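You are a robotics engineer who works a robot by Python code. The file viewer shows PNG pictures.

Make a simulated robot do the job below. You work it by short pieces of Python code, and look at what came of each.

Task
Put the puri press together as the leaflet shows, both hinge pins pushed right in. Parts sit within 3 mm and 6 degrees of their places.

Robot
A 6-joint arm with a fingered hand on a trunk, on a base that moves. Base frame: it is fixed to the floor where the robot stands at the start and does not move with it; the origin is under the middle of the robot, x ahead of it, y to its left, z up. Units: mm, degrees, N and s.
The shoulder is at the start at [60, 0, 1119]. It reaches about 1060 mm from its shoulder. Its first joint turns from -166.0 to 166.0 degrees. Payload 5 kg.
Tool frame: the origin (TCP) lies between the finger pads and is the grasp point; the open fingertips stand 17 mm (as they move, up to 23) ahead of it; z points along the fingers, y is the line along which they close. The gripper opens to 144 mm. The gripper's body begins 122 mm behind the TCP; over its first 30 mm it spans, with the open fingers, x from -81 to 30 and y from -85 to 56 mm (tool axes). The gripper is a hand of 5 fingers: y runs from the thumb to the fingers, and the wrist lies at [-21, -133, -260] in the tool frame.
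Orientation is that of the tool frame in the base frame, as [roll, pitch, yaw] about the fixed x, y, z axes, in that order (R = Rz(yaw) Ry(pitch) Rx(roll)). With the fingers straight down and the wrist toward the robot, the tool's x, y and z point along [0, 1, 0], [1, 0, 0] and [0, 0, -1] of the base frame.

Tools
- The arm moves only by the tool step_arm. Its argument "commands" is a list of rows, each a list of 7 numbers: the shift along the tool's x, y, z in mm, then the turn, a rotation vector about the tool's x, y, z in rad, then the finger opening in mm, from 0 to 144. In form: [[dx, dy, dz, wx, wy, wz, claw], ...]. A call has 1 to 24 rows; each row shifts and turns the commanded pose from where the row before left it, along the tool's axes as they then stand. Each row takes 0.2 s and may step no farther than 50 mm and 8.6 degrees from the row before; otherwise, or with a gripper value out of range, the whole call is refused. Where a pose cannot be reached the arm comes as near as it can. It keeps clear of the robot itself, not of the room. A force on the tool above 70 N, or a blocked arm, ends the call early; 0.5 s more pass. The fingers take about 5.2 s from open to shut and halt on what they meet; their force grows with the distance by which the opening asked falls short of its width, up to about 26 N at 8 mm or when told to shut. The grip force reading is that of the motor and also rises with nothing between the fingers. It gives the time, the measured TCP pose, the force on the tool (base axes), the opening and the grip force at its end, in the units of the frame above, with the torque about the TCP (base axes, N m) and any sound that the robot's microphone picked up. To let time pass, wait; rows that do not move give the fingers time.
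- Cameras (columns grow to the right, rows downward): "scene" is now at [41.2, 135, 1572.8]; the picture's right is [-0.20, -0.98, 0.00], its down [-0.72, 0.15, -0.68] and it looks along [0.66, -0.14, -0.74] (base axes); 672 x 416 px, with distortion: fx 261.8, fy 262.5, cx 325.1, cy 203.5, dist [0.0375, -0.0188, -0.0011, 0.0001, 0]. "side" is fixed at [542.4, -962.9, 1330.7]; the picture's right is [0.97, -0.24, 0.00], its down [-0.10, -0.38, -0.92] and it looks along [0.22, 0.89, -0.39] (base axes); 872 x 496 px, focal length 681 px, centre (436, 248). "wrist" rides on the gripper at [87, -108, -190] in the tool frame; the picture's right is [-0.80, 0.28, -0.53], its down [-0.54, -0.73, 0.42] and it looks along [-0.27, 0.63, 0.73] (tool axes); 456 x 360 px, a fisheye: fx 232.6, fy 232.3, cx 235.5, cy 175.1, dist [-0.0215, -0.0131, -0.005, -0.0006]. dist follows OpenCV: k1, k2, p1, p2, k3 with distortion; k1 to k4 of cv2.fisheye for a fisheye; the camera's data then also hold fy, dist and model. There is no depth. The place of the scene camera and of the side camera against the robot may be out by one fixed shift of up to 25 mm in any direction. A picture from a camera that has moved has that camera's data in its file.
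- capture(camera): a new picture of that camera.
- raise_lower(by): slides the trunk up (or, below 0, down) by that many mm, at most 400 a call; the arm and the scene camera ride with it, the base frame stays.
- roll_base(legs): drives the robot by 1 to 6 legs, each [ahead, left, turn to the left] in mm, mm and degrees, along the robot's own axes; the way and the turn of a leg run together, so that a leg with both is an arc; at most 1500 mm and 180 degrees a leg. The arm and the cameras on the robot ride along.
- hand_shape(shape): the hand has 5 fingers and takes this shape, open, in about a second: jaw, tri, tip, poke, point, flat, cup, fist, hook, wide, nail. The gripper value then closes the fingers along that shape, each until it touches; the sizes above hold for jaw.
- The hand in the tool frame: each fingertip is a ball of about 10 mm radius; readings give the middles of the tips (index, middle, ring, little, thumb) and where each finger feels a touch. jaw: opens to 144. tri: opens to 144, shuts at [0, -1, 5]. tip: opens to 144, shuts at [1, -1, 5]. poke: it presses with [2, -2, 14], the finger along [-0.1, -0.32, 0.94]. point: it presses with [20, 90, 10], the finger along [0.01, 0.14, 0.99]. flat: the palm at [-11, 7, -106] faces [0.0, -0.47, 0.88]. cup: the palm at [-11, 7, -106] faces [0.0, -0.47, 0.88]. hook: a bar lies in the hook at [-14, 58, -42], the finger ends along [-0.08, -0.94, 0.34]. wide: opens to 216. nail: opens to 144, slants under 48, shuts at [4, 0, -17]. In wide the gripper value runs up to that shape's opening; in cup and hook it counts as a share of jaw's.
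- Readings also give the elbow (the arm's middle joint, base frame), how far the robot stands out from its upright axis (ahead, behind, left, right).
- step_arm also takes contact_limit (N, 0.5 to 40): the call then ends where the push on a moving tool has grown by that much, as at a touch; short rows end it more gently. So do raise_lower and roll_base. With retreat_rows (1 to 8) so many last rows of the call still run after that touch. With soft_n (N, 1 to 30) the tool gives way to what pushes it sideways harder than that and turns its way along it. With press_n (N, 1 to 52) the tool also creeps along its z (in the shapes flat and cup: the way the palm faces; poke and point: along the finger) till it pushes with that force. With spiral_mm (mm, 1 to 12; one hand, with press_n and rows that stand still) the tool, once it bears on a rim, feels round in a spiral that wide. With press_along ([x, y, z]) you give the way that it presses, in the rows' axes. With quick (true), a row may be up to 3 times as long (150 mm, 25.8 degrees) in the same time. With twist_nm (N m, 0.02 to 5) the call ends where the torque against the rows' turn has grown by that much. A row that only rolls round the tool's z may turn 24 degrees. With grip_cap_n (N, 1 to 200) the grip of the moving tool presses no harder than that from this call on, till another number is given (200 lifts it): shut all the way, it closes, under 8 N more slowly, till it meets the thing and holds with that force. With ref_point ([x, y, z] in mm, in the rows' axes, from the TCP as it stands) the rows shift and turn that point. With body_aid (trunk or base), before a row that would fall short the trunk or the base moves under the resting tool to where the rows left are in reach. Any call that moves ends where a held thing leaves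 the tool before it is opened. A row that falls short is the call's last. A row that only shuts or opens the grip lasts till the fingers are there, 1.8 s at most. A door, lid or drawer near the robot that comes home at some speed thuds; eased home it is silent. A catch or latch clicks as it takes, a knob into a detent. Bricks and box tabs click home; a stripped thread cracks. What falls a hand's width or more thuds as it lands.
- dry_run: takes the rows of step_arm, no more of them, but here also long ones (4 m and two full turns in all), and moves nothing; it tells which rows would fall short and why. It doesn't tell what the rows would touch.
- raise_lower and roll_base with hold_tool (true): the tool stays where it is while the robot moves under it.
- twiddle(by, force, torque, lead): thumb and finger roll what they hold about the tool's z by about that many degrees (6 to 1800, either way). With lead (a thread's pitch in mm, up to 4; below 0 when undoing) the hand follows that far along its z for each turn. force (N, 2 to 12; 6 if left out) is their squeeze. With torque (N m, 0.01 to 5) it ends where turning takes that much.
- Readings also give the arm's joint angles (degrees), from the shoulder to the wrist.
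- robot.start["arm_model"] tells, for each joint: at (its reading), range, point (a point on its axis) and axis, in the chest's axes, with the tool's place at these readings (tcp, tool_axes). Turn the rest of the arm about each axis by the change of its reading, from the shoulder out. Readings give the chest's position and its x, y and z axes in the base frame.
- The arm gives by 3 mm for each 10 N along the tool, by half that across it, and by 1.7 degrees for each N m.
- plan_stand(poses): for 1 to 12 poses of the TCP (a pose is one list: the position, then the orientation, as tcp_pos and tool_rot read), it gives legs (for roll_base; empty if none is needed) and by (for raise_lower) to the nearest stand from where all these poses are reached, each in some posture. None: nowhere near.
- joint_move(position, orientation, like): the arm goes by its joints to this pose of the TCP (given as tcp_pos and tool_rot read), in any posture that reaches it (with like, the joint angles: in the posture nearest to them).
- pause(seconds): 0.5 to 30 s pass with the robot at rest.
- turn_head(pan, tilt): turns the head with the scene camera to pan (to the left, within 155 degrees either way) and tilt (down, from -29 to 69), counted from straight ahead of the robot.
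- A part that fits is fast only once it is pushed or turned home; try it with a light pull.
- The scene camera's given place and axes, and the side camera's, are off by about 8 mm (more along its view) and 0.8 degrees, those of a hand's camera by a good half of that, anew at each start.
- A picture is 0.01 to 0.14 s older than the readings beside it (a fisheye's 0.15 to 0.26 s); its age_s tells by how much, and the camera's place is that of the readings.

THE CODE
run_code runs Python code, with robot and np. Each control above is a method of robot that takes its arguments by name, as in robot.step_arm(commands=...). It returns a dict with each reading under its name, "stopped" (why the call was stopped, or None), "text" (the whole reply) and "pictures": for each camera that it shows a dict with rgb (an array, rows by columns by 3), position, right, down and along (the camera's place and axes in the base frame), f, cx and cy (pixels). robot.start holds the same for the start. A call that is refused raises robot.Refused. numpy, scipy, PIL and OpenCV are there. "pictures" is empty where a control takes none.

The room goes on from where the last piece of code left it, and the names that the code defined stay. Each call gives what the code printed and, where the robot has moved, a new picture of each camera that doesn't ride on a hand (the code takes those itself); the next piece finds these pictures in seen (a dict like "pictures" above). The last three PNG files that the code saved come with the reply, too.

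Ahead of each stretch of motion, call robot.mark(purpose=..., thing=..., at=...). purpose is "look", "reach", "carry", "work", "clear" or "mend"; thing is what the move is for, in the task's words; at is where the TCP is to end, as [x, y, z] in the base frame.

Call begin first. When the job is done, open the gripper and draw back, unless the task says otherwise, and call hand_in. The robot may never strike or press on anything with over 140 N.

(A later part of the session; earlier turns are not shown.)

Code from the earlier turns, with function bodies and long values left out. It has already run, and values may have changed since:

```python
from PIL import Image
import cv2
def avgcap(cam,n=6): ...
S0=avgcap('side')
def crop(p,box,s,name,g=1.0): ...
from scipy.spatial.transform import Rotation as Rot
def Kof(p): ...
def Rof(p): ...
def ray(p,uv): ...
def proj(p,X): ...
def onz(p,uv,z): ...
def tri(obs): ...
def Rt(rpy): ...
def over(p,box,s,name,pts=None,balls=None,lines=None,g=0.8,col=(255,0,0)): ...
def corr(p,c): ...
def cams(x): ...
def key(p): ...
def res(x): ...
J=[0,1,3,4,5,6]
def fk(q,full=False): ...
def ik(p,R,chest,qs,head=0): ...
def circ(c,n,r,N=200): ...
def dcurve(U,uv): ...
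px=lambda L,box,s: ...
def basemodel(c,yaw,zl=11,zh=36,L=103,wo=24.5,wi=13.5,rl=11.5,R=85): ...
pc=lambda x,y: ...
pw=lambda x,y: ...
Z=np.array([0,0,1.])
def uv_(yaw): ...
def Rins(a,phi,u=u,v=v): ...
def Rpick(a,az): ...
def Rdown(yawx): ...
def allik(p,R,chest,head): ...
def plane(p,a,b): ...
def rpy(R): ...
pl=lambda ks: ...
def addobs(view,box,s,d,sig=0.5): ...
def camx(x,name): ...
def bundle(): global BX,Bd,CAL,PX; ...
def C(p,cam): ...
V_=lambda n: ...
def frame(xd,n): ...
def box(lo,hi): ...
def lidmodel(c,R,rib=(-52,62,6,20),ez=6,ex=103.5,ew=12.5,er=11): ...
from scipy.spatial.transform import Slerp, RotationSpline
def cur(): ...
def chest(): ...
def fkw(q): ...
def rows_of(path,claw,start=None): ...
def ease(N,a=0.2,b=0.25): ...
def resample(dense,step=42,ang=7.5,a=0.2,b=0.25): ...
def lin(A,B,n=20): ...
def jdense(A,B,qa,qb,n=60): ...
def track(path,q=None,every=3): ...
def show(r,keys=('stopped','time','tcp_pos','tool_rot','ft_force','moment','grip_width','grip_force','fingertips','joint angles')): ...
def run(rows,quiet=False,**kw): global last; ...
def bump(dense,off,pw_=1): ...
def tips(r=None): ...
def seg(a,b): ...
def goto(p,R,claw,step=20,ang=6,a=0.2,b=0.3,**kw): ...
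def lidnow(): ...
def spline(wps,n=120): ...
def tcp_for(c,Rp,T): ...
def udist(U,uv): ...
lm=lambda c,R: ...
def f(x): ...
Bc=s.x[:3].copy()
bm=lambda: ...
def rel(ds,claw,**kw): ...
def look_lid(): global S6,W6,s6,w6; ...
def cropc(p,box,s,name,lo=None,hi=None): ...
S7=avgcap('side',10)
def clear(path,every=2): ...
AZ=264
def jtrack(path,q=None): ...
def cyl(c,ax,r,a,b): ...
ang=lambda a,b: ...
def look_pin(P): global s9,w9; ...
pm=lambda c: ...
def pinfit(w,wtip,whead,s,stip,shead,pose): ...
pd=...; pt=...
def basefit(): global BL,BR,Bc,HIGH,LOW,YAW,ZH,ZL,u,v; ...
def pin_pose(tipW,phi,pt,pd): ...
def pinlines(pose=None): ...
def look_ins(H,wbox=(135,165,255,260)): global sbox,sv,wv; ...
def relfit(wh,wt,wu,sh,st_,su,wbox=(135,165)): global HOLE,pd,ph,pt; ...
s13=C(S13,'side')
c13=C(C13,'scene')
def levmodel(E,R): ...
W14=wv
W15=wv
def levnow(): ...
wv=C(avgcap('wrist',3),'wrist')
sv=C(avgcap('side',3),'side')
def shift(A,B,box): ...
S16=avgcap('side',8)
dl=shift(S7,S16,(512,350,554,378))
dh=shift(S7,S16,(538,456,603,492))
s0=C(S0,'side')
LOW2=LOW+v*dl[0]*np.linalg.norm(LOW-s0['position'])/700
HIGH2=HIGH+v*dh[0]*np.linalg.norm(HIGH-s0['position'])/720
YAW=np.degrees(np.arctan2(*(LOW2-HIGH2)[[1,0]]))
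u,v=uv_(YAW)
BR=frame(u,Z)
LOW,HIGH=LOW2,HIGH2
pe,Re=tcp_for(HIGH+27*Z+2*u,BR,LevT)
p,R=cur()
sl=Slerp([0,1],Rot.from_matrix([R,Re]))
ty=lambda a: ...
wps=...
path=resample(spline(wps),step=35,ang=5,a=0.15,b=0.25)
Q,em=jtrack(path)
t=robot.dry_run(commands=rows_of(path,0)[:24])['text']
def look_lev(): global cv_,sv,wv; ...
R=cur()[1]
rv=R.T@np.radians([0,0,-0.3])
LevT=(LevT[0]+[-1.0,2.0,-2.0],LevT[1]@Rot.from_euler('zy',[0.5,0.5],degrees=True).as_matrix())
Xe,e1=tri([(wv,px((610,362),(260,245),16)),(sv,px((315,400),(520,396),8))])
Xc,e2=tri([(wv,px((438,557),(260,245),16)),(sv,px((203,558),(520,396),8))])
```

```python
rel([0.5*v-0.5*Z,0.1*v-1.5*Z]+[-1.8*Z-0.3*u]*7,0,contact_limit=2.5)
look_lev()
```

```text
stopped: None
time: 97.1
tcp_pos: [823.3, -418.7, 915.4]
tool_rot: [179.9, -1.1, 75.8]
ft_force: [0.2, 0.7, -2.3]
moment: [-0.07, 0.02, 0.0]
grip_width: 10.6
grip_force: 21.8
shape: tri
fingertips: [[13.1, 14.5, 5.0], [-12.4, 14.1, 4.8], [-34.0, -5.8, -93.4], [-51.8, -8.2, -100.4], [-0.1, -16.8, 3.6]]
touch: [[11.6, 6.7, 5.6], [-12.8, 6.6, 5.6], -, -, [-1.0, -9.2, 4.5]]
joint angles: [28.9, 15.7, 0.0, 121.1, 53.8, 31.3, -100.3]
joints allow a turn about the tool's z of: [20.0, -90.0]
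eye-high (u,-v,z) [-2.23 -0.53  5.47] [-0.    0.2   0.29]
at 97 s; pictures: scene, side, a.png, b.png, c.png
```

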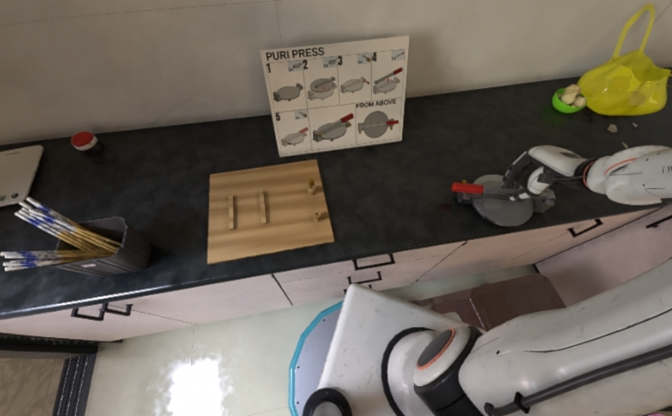

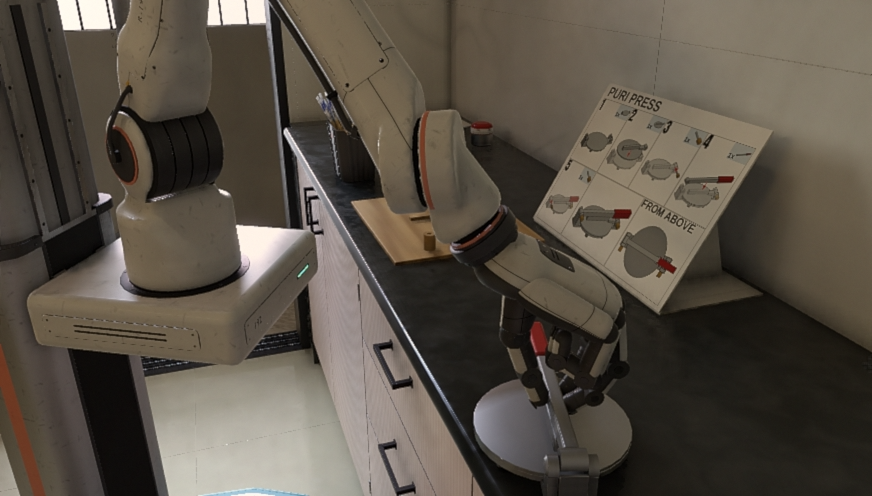

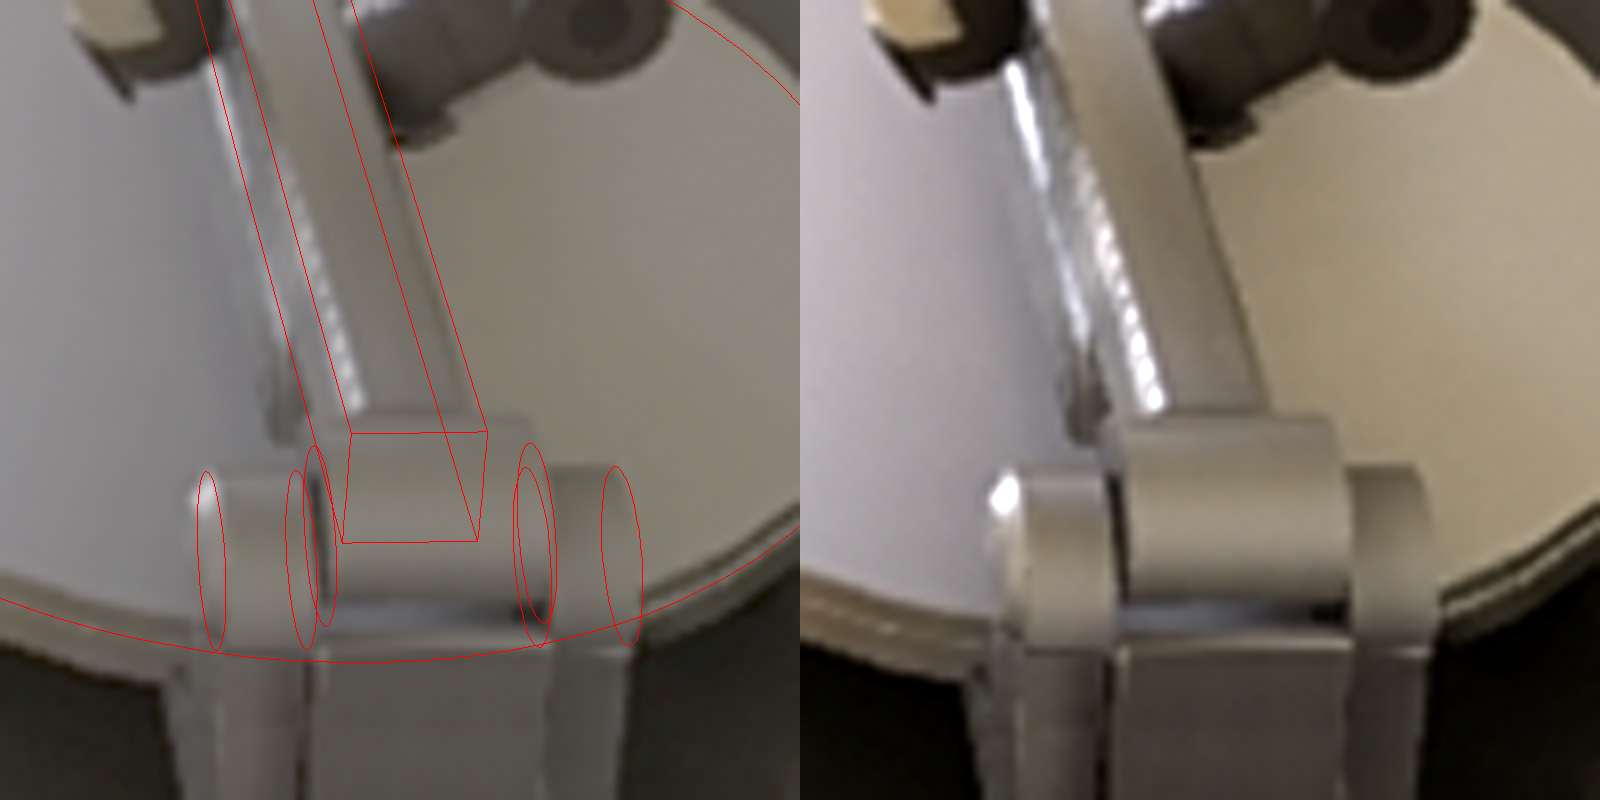

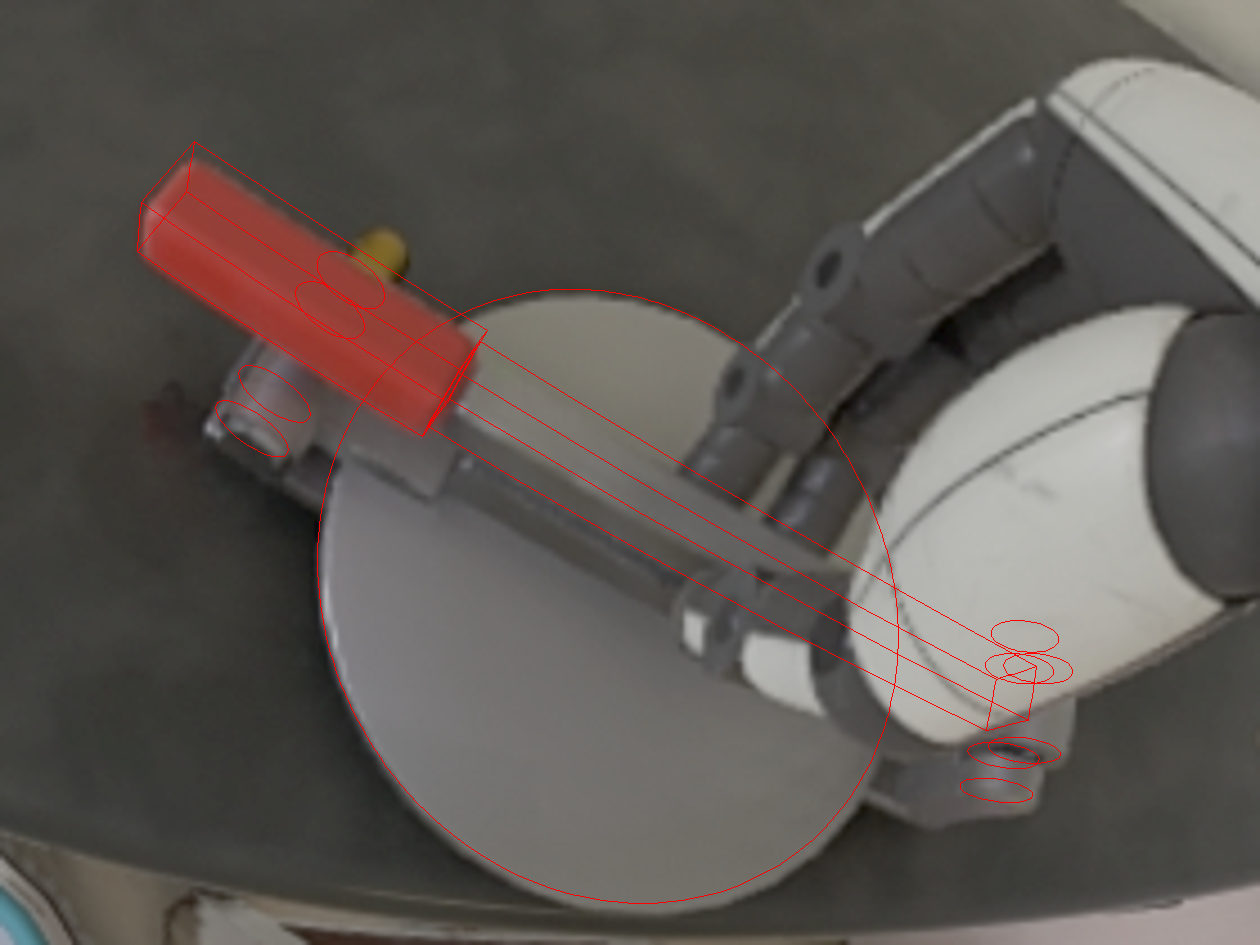

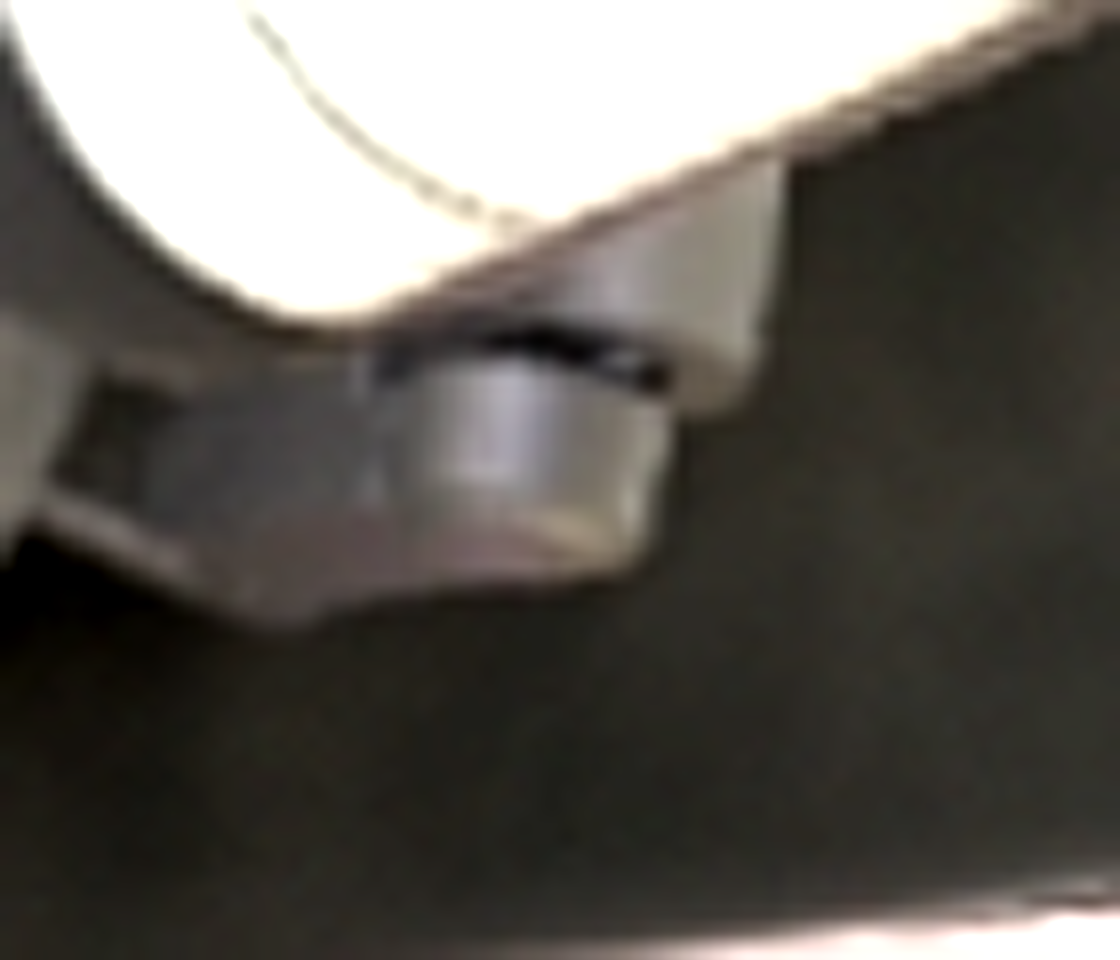

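```python
rel([-1.2*Z]*9,0,contact_limit=3.0)
look_lev()
```

```text
stopped: stopped in row 8: the force on the tool changed by as much as was asked; the commanded pose now lies on the row's line, as far along as the tool got
time: 99.3
tcp_pos: [822.4, -418.1, 910.2]
tool_rot: [179.9, -1.2, 75.9]
ft_force: [-0.2, -0.4, -1.2]
moment: [-0.01, 0.05, 0.0]
grip_width: 10.4
grip_force: 22.1
shape: tri
fingertips: [[13.1, 14.5, 5.0], [-12.4, 14.1, 4.8], [-34.0, -5.8, -93.4], [-51.8, -8.2, -100.4], [-0.1, -16.8, 3.6]]
touch: [[11.8, 7.5, 5.7], [-12.9, 7.4, 5.1], -, -, [0.3, -8.7, 4.6]]
joint angles: [28.8, 16.4, 0.0, 121.2, 55.4, 30.8, -101.7]
joints allow a turn about the tool's z of: [20.0, -90.0]
stopped in row 8: the force on the tool changed by as much as was asked; the commanded pose now lies on the row's line, as far along as the tool got
eye-high (u,-v,z) [-1.85  0.31  0.09] [-0.    0.1   0.39]
at 99 s; pictures: scene, side, a.png, b.png, c.png
```

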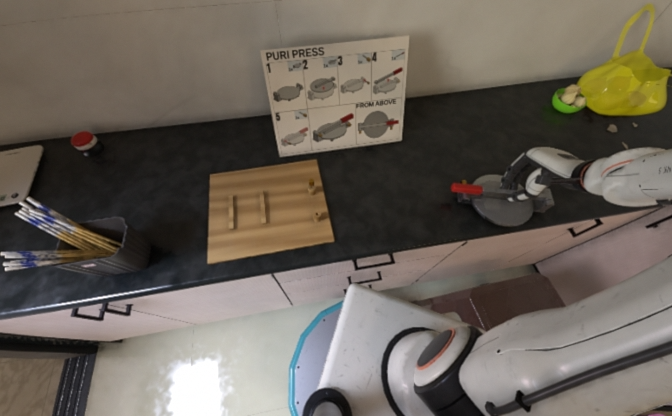

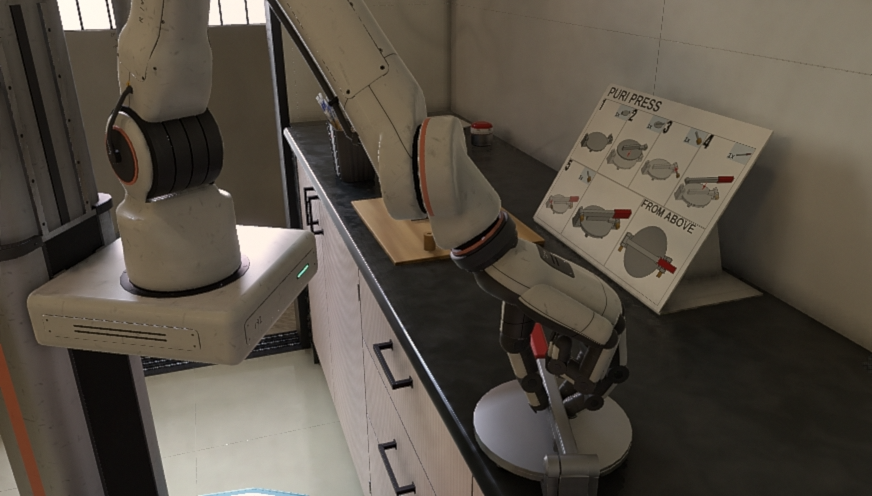

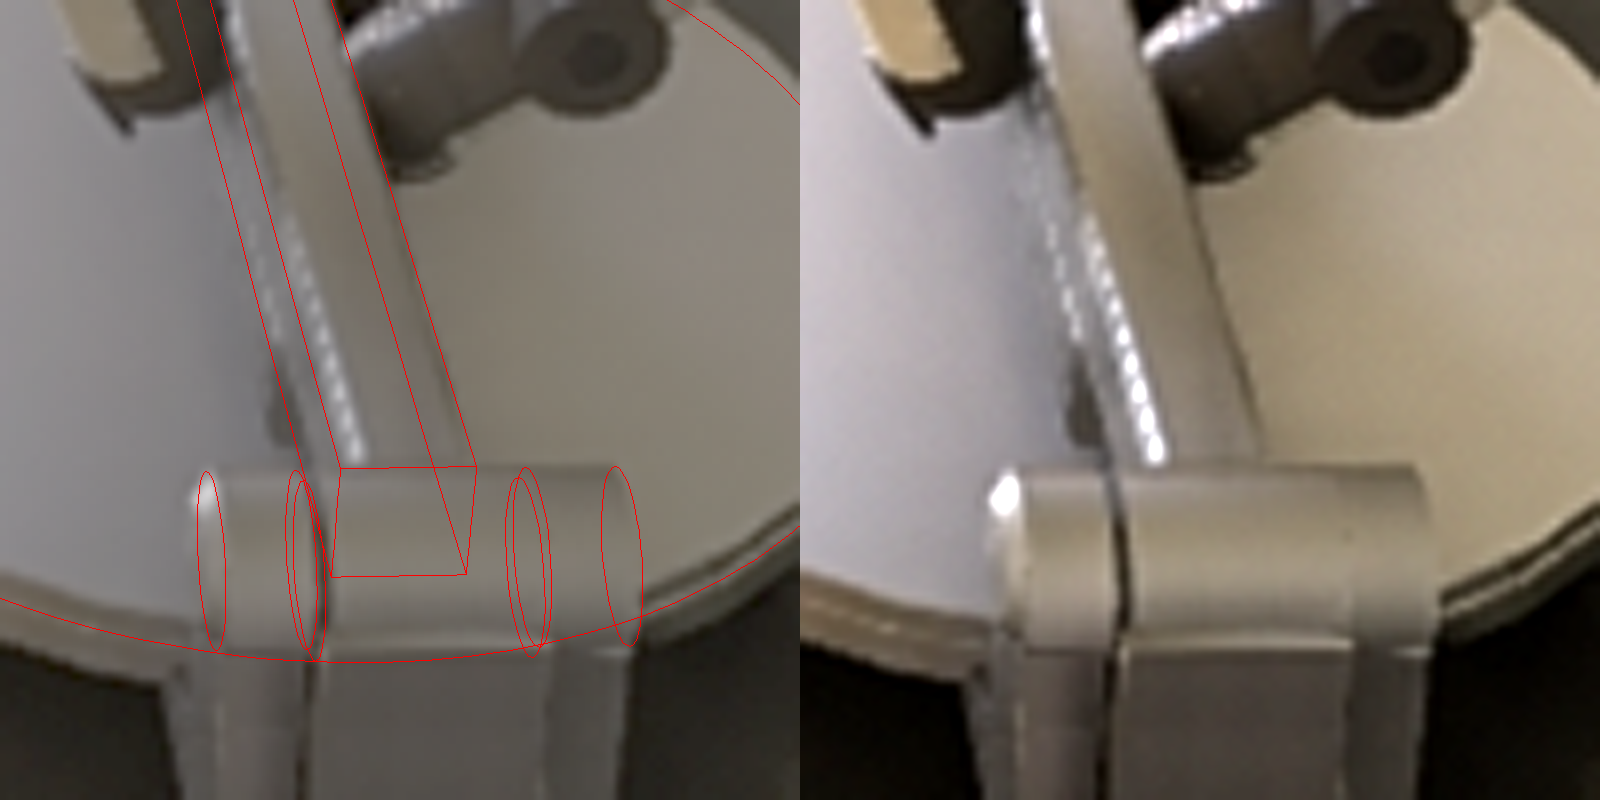

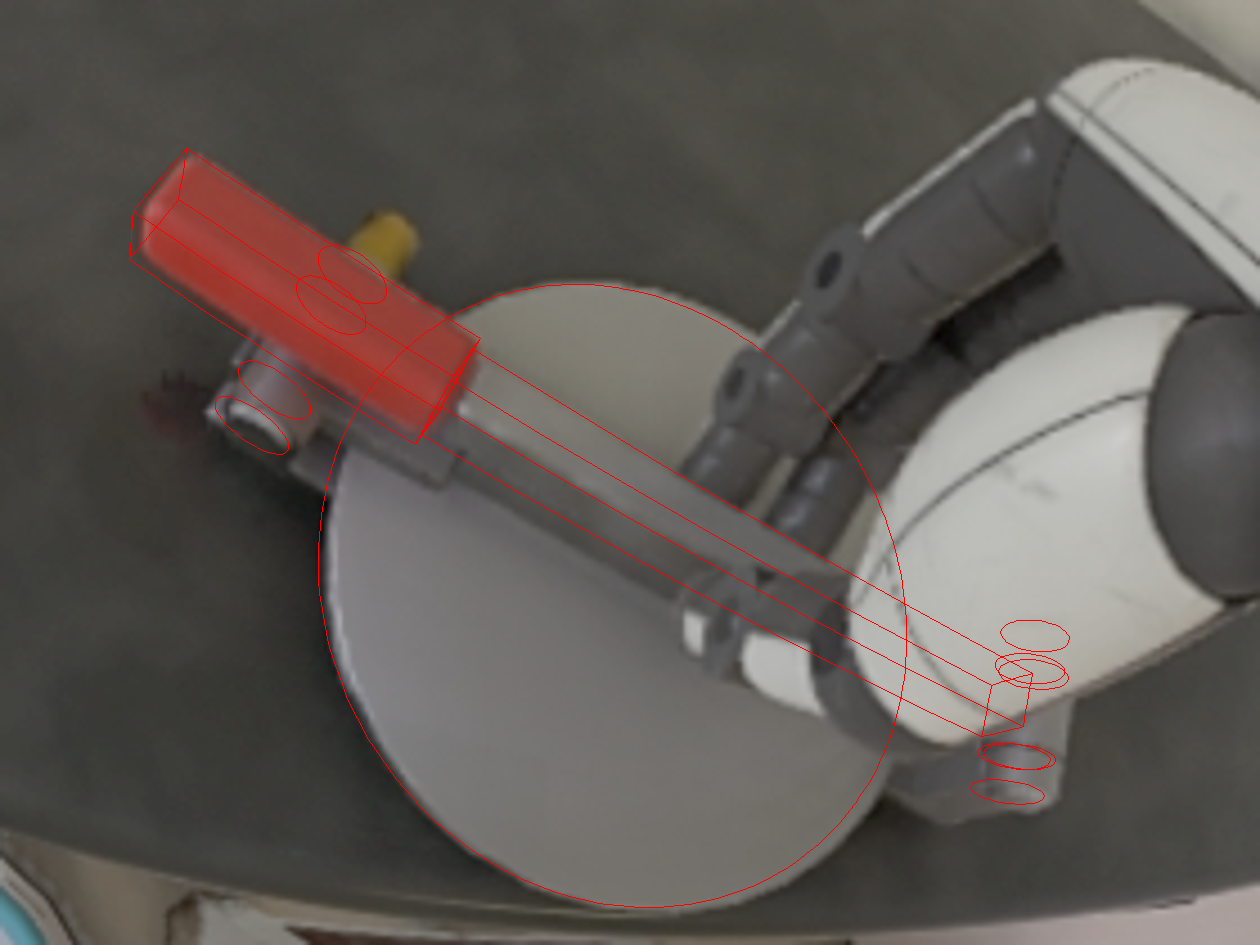

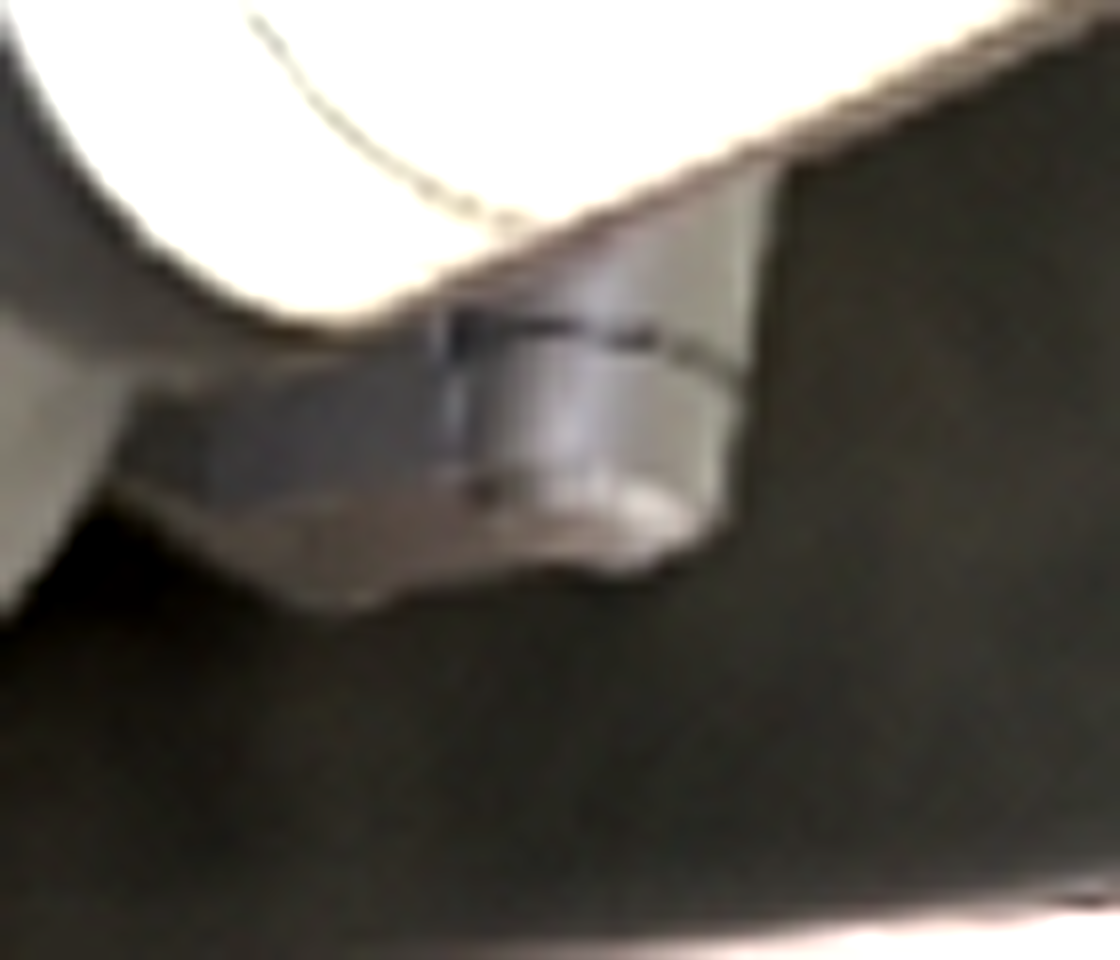

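```python
p,R=cur(); robot.mark(purpose='clear',thing='lever of the puri press',at=(p+[5,15,80]).round().tolist())
rel([0*Z,3*Z,10*Z,20*Z+[1,2,0],22*Z+[2,5,0],17*Z+[1,5,0],8*Z+[1,3,0]],[26,32,38,44,48,52,55])
S17=avgcap('side',8); W17=avgcap('wrist',8)
cropc(S17,(470,310,640,496),6,'a.png'); cropc(W17,(90,130,310,340),5,'b.png',10,120)
P2,e=tri([(s13,px((914,127),(375,200),9)),(W14,px((655,183),(70,120),4.5)),(W15,px((763,232),(70,90),4.5)),(c13,px((467,320),(265,150),10))]); print(P2,e)
for phi in(22,28,34,40):
    pe,Re=pin_pose(HIGH+(24+10)*v+8*Z,phi,pt,pd); q,e=ik(pe,Re,*chest(),[10,60,0,50,-20,100,-125]) if False else ik(pe,Re,chest()[0],[10,60,0,50,-20,100,-125],chest()[1])
    pf,_=pin_pose(HIGH-23*v,phi,pt,pd); K=pf+np.array([[1,19.5,4],[4,35,-5],[8,52,-28]])@Re.T
    print(phi,pe.round(),q[J].round(),round(e,1),((K-Bc)@BR).round().tolist())
```

```text
stopped: None
time: 102.0
tcp_pos: [828.1, -403.2, 991.9]
tool_rot: [179.8, -1.0, 75.9]
ft_force: [0.1, 0.2, 0.1]
moment: [0.0, 0.04, 0.03]
grip_width: 52.3
grip_force: 0.2
shape: tri
fingertips: [[13.2, 36.9, 5.5], [-12.4, 37.5, 4.5], [-34.9, -10.3, -79.3], [-51.9, -12.1, -88.1], [-0.8, -38.3, 4.0]]
joint angles: [27.1, 7.1, 0.0, 119.7, 37.8, 36.8, -83.8]
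joints allow a turn about the tool's z of: [10.0, -90.0]
[905.83 130.63 914.81] [array([-0.7, -0.5]), array([-0.3,  0.1]), array([-1.1, -1.3]), array([0.2, 0.3])]
22 [ 886. -536.  921.] [  21.   78.   12.  -41.  138. -152.] 0.8 [[-89.0, -34.0, 31.0], [-71.0, -37.0, 34.0], [-48.0, -45.0, 50.0]]
28 [ 886. -535.  921.] [  19.   65.   34.  -32.  116. -138.] 0.0 [[-89.0, -34.0, 30.0], [-71.0, -37.0, 31.0], [-46.0, -45.0, 44.0]]
34 [ 886. -534.  921.] [  17.   60.   44.  -31.  105. -130.] 0.0 [[-89.0, -34.0, 28.0], [-71.0, -37.0, 27.0], [-46.0, -45.0, 38.0]]
40 [ 886. -533.  921.] [  15.   56.   51.  -33.   97. -123.] 0.0 [[-90.0, -34.0, 27.0], [-72.0, -37.0, 24.0], [-45.0, -45.0, 32.0]]
at 102 s; pictures: scene, side, a.png, b.png
```

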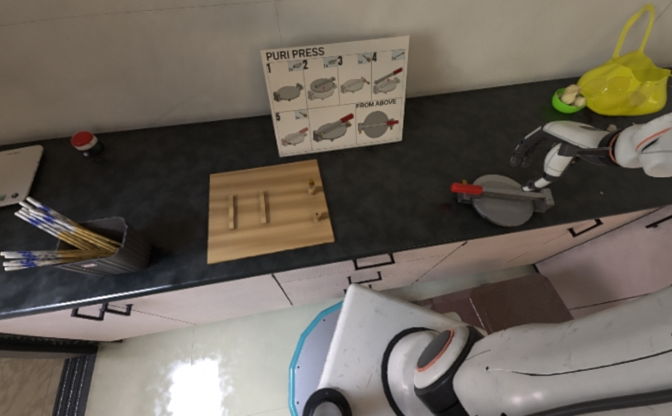

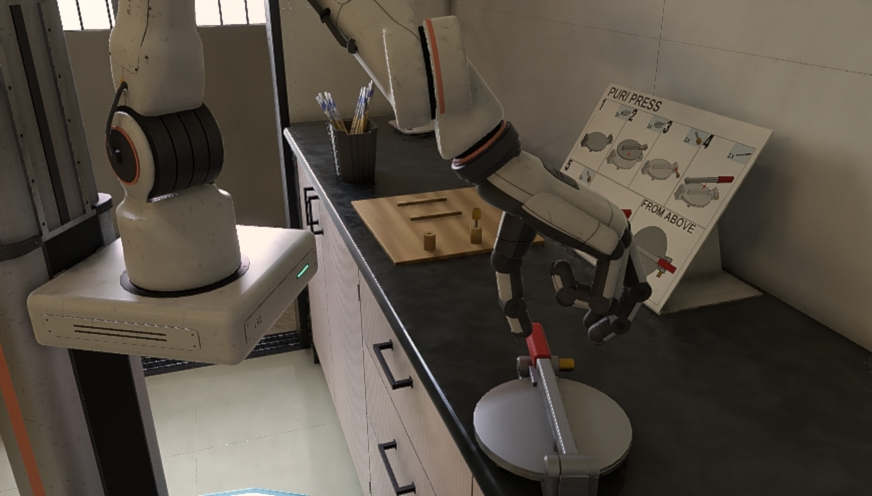

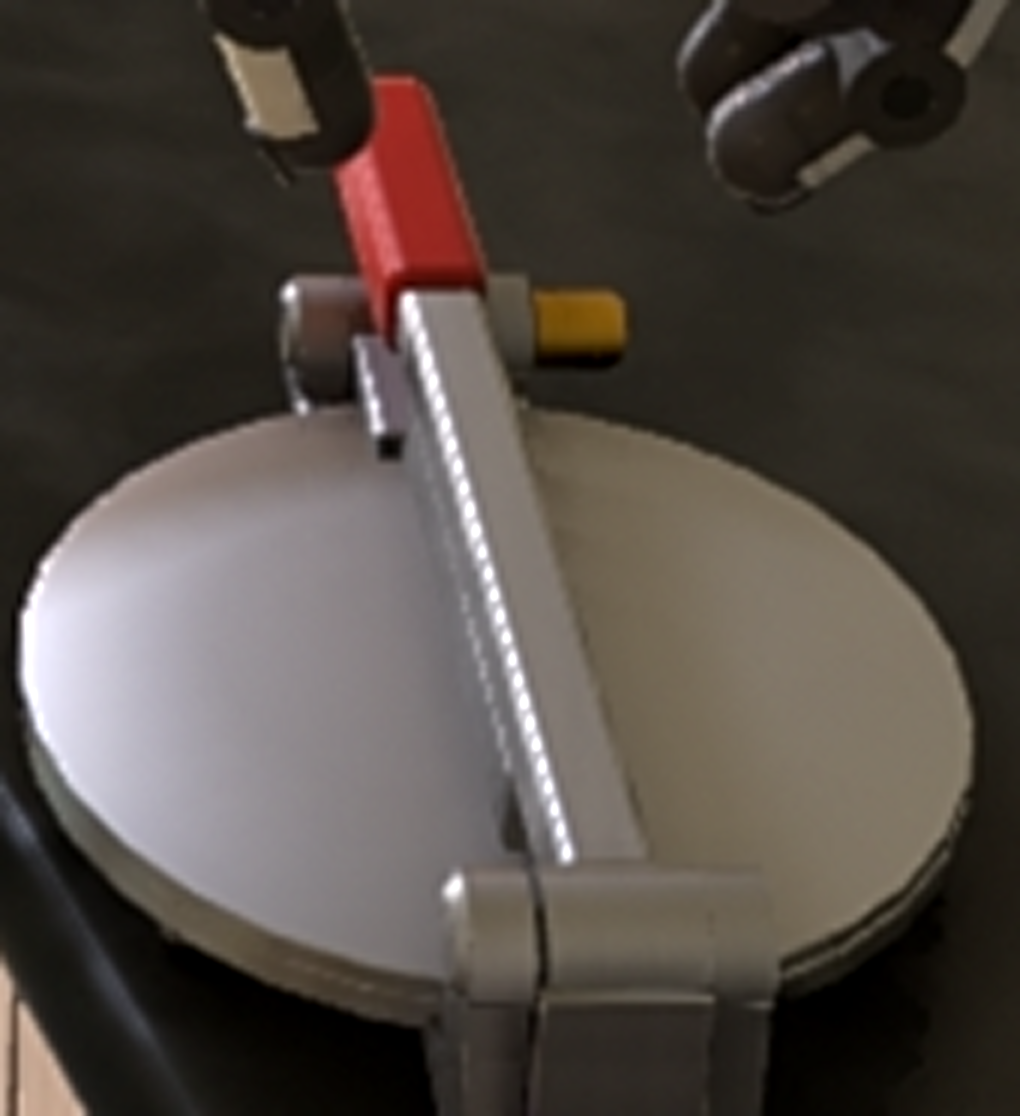

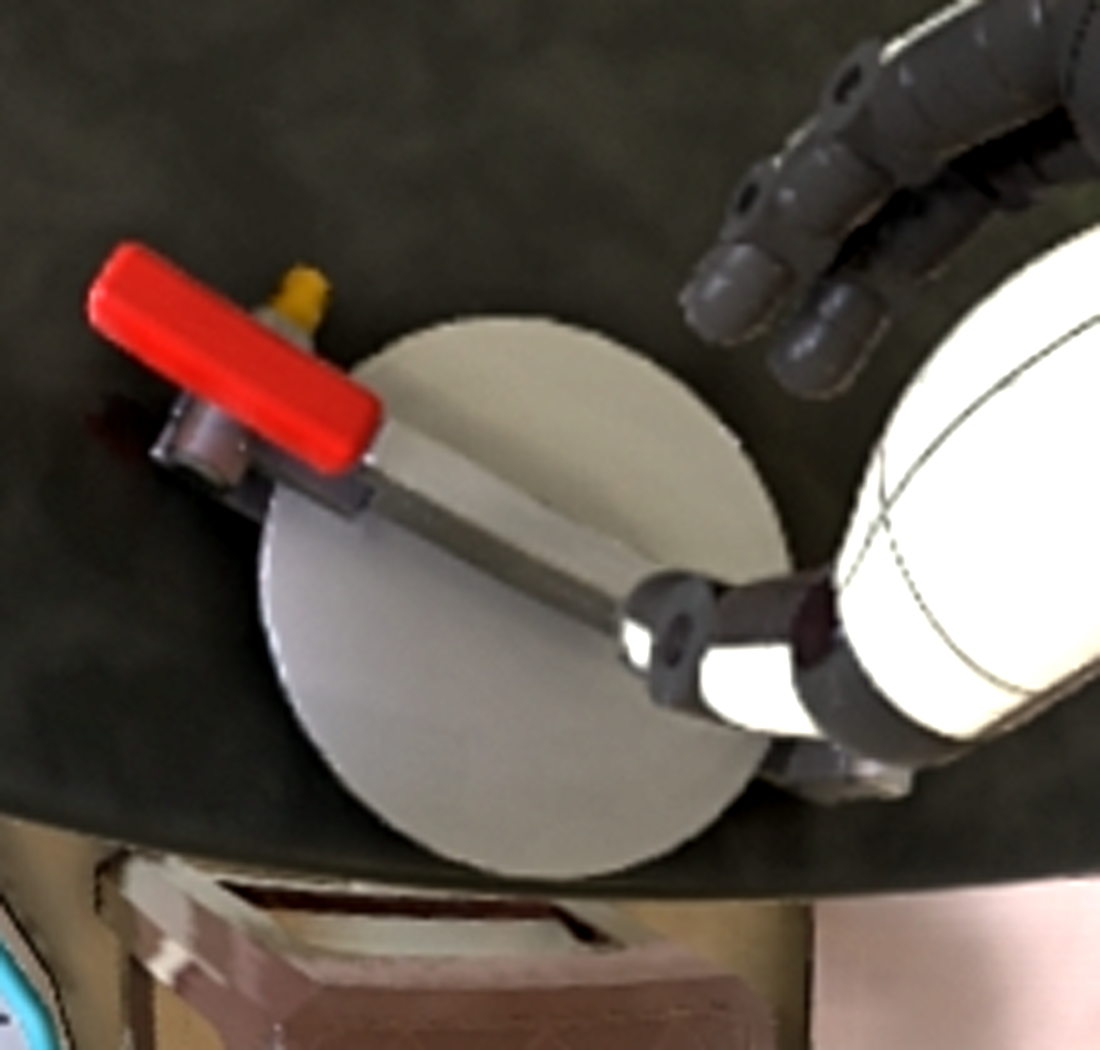

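```python
G=np.array([2,4.5,5.5]); Rp=Rpick(70,AZ)
robot.mark(purpose='reach',thing='second hinge pin',at=(P2-Rp@G).round().tolist())
p,R=cur(); ppre=P2-Rp@G+[0,0,32]
Rm=Rot.from_euler('y',15,degrees=True).as_matrix()@Slerp([0,1],Rot.from_matrix([R,Rp]))(0.45).as_matrix()
mk=lambda:resample(spline([cur(),([868,-140,1000],Rm),(ppre,Rp)]),step=30,ang=5)
path=mk(); Q,em=jtrack(path); print(len(path),Q[-1].round(),np.abs(np.diff(Q,axis=0)).max(0).round(),Q[:,5].min().round(),em); clear(path,6)
t=robot.dry_run(commands=rows_of(path,48)[:24])['text']; print(t)
if t.startswith('every') and em<1:
    last=robot.hand_shape(shape='tip')
    run(rows_of(mk(),48),grip_cap_n=200)
    s18=C(avgcap('side'),'side'); w18=C(avgcap('wrist'),'wrist')
    over(w18,(150,160,290,270),9,'a.png',lines=pm(P2),balls=tips()[[0,4]],g=0.7)
    over(s18,(425,165,525,255),12,'b.png',lines=pm(P2),balls=tips()[[0,4]],g=0.6)
```

```text
23 [ -75.   44.    0.   95. -101.  108.   30.] [ 7.  5.  0.  4. 20.  7. 21.] 24.0 1.9078533269331924e-11
0 cam [ 748. -278. 1178.] hand [ 920. -408.  982.]
6 cam [ 793.  -93. 1157.] hand [ 940. -267.  975.]
12 cam [ 820.  127. 1090.] hand [962. -96. 967.]
18 cam [808. 334. 964.] hand [985.  69. 948.]
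22 cam [807. 380. 918.] hand [808. 139. 938.]
every row is in reach
fingertips at the last pose, as now bent (base frame): [[940.0, 130.0, 935.0], [940.0, 123.0, 959.0], [900.0, 199.0, 1009.0], [899.0, 201.0, 1028.0], [865.0, 136.0, 949.0]]
stopped: None
time: 109.0
tcp_pos: [904.4, 134.7, 948.3]
tool_rot: [-179.8, 70.1, 84.1]
ft_force: [0.0, -0.5, -0.9]
moment: [-0.01, 0.01, -0.01]
grip_width: 47.2
grip_force: 0.1
shape: tip
fingertips: [[0.1, 34.3, 6.6], [-12.5, -4.9, -66.7], [-34.9, -10.3, -79.3], [-51.1, -11.7, -88.3], [0.4, -34.7, 3.9]]
joint angles: [-74.9, 44.3, 0.0, 95.3, -101.2, 107.3, 29.9]
joints allow a turn about the tool's z of: [50.0, -140.0]
at 109 s; pictures: scene, side, a.png, b.png
```

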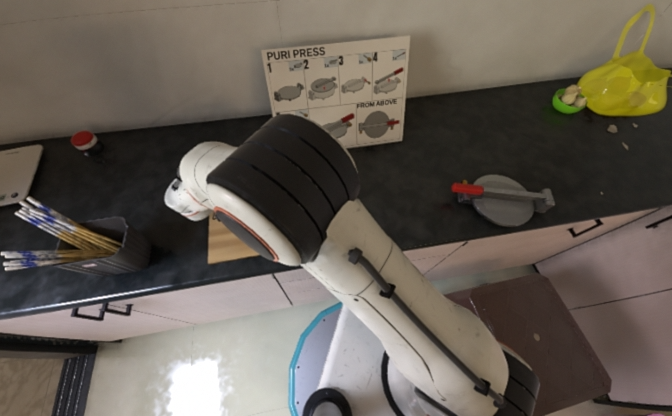

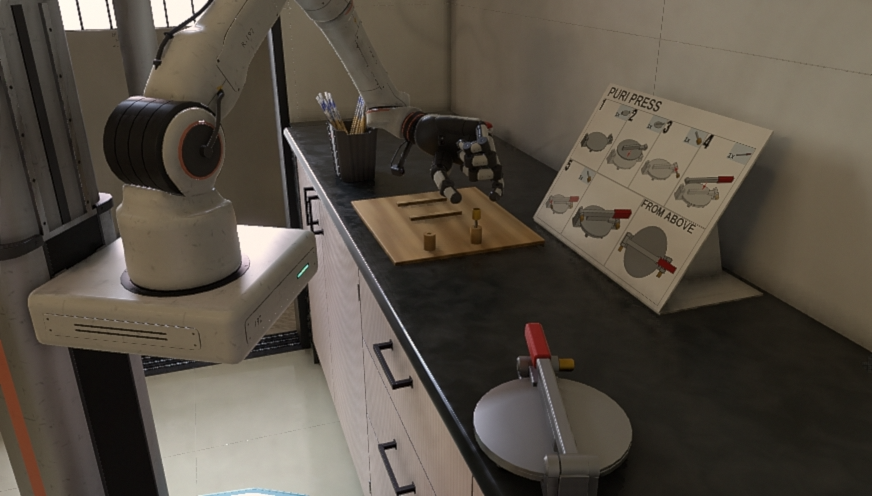

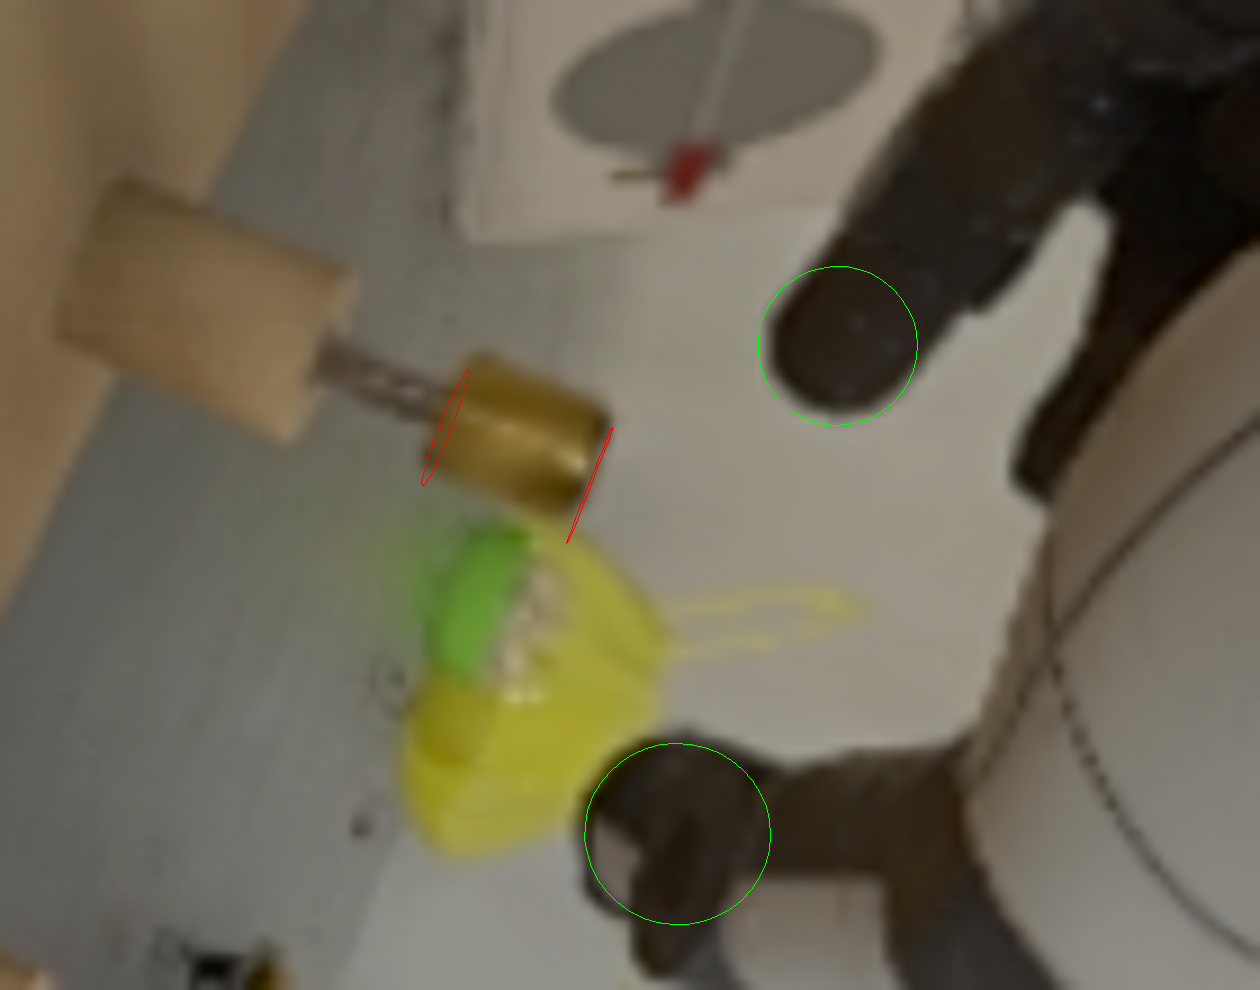

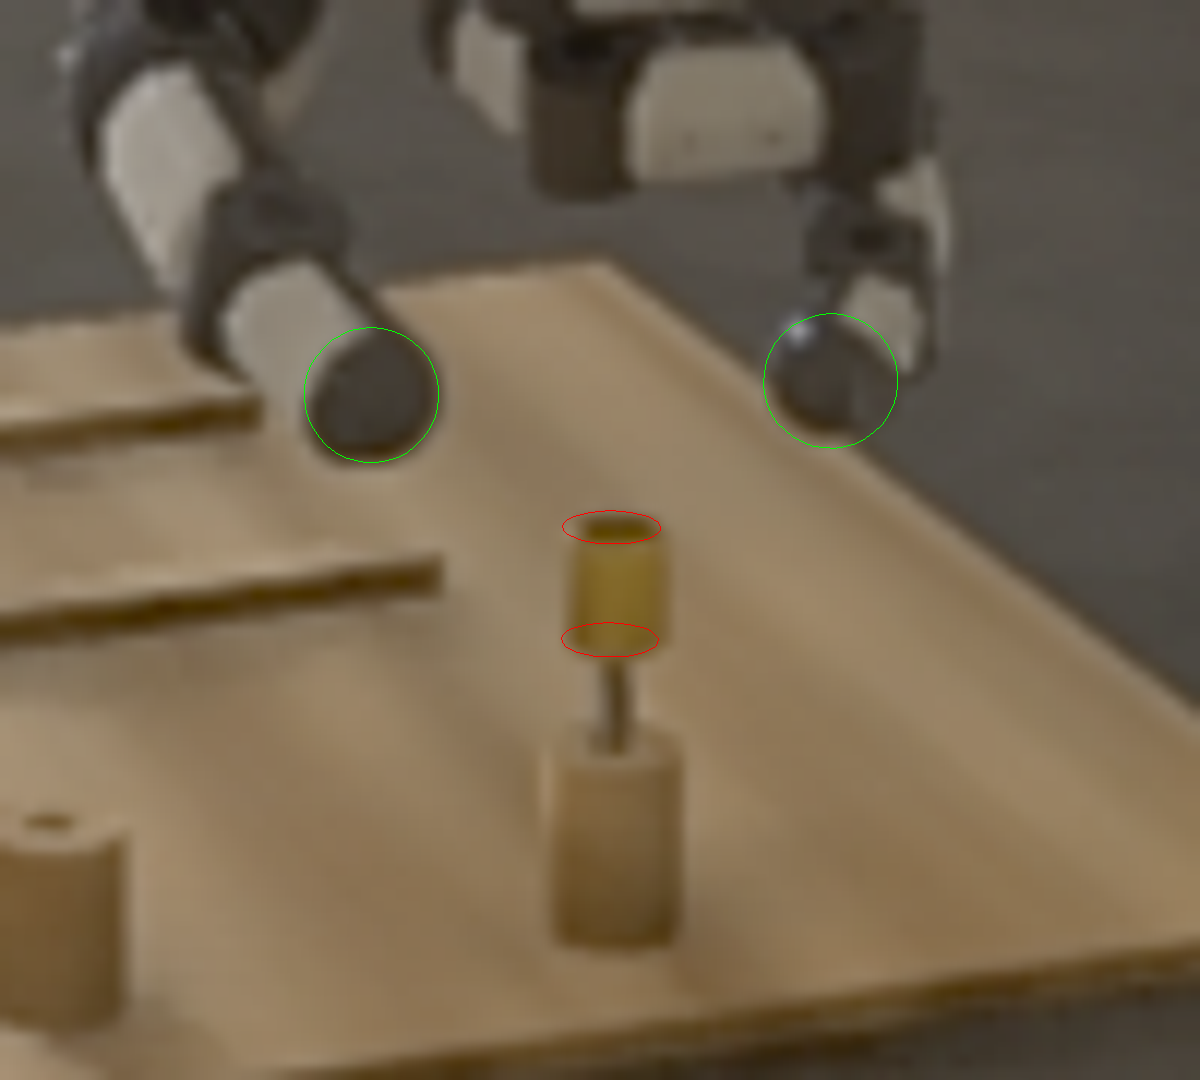

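```python
X,e=tri([(w18,px((519,435),(150,160),9)),(s18,px((619,585),(425,165),12))]); p,R=cur(); print(X,e,(X-p)@R,(w18['position']-p)@R)
P2=X
goto(P2-Rp@G,Rp,46,step=10)
look_pin(P2)
```

```text
[907.71 132.23 913.97] [array([-0.1,  0. ]), array([ 0. , -0.1])] [31.56  3.6  13.66] [  90.72 -112.41 -191.34]
stopped: None
time: 110.0
tcp_pos: [902.8, 137.8, 918.9]
tool_rot: [-179.8, 70.2, 84.1]
ft_force: [0.9, 0.9, -0.2]
moment: [0.0, -0.01, -0.02]
grip_width: 46.3
grip_force: 0.0
shape: tip
fingertips: [[-0.1, 32.3, 6.8], [-12.5, -4.9, -66.7], [-34.9, -10.3, -79.3], [-51.1, -11.7, -88.3], [-0.2, -34.1, 4.1]]
joint angles: [-75.1, 47.8, 0.0, 94.2, -100.6, 106.2, 32.8]
joints allow a turn about the tool's z of: [50.0, -140.0]
pin in tool [2.93 5.48 6.39]
at 110 s; pictures: scene, side, a.png, b.png
```

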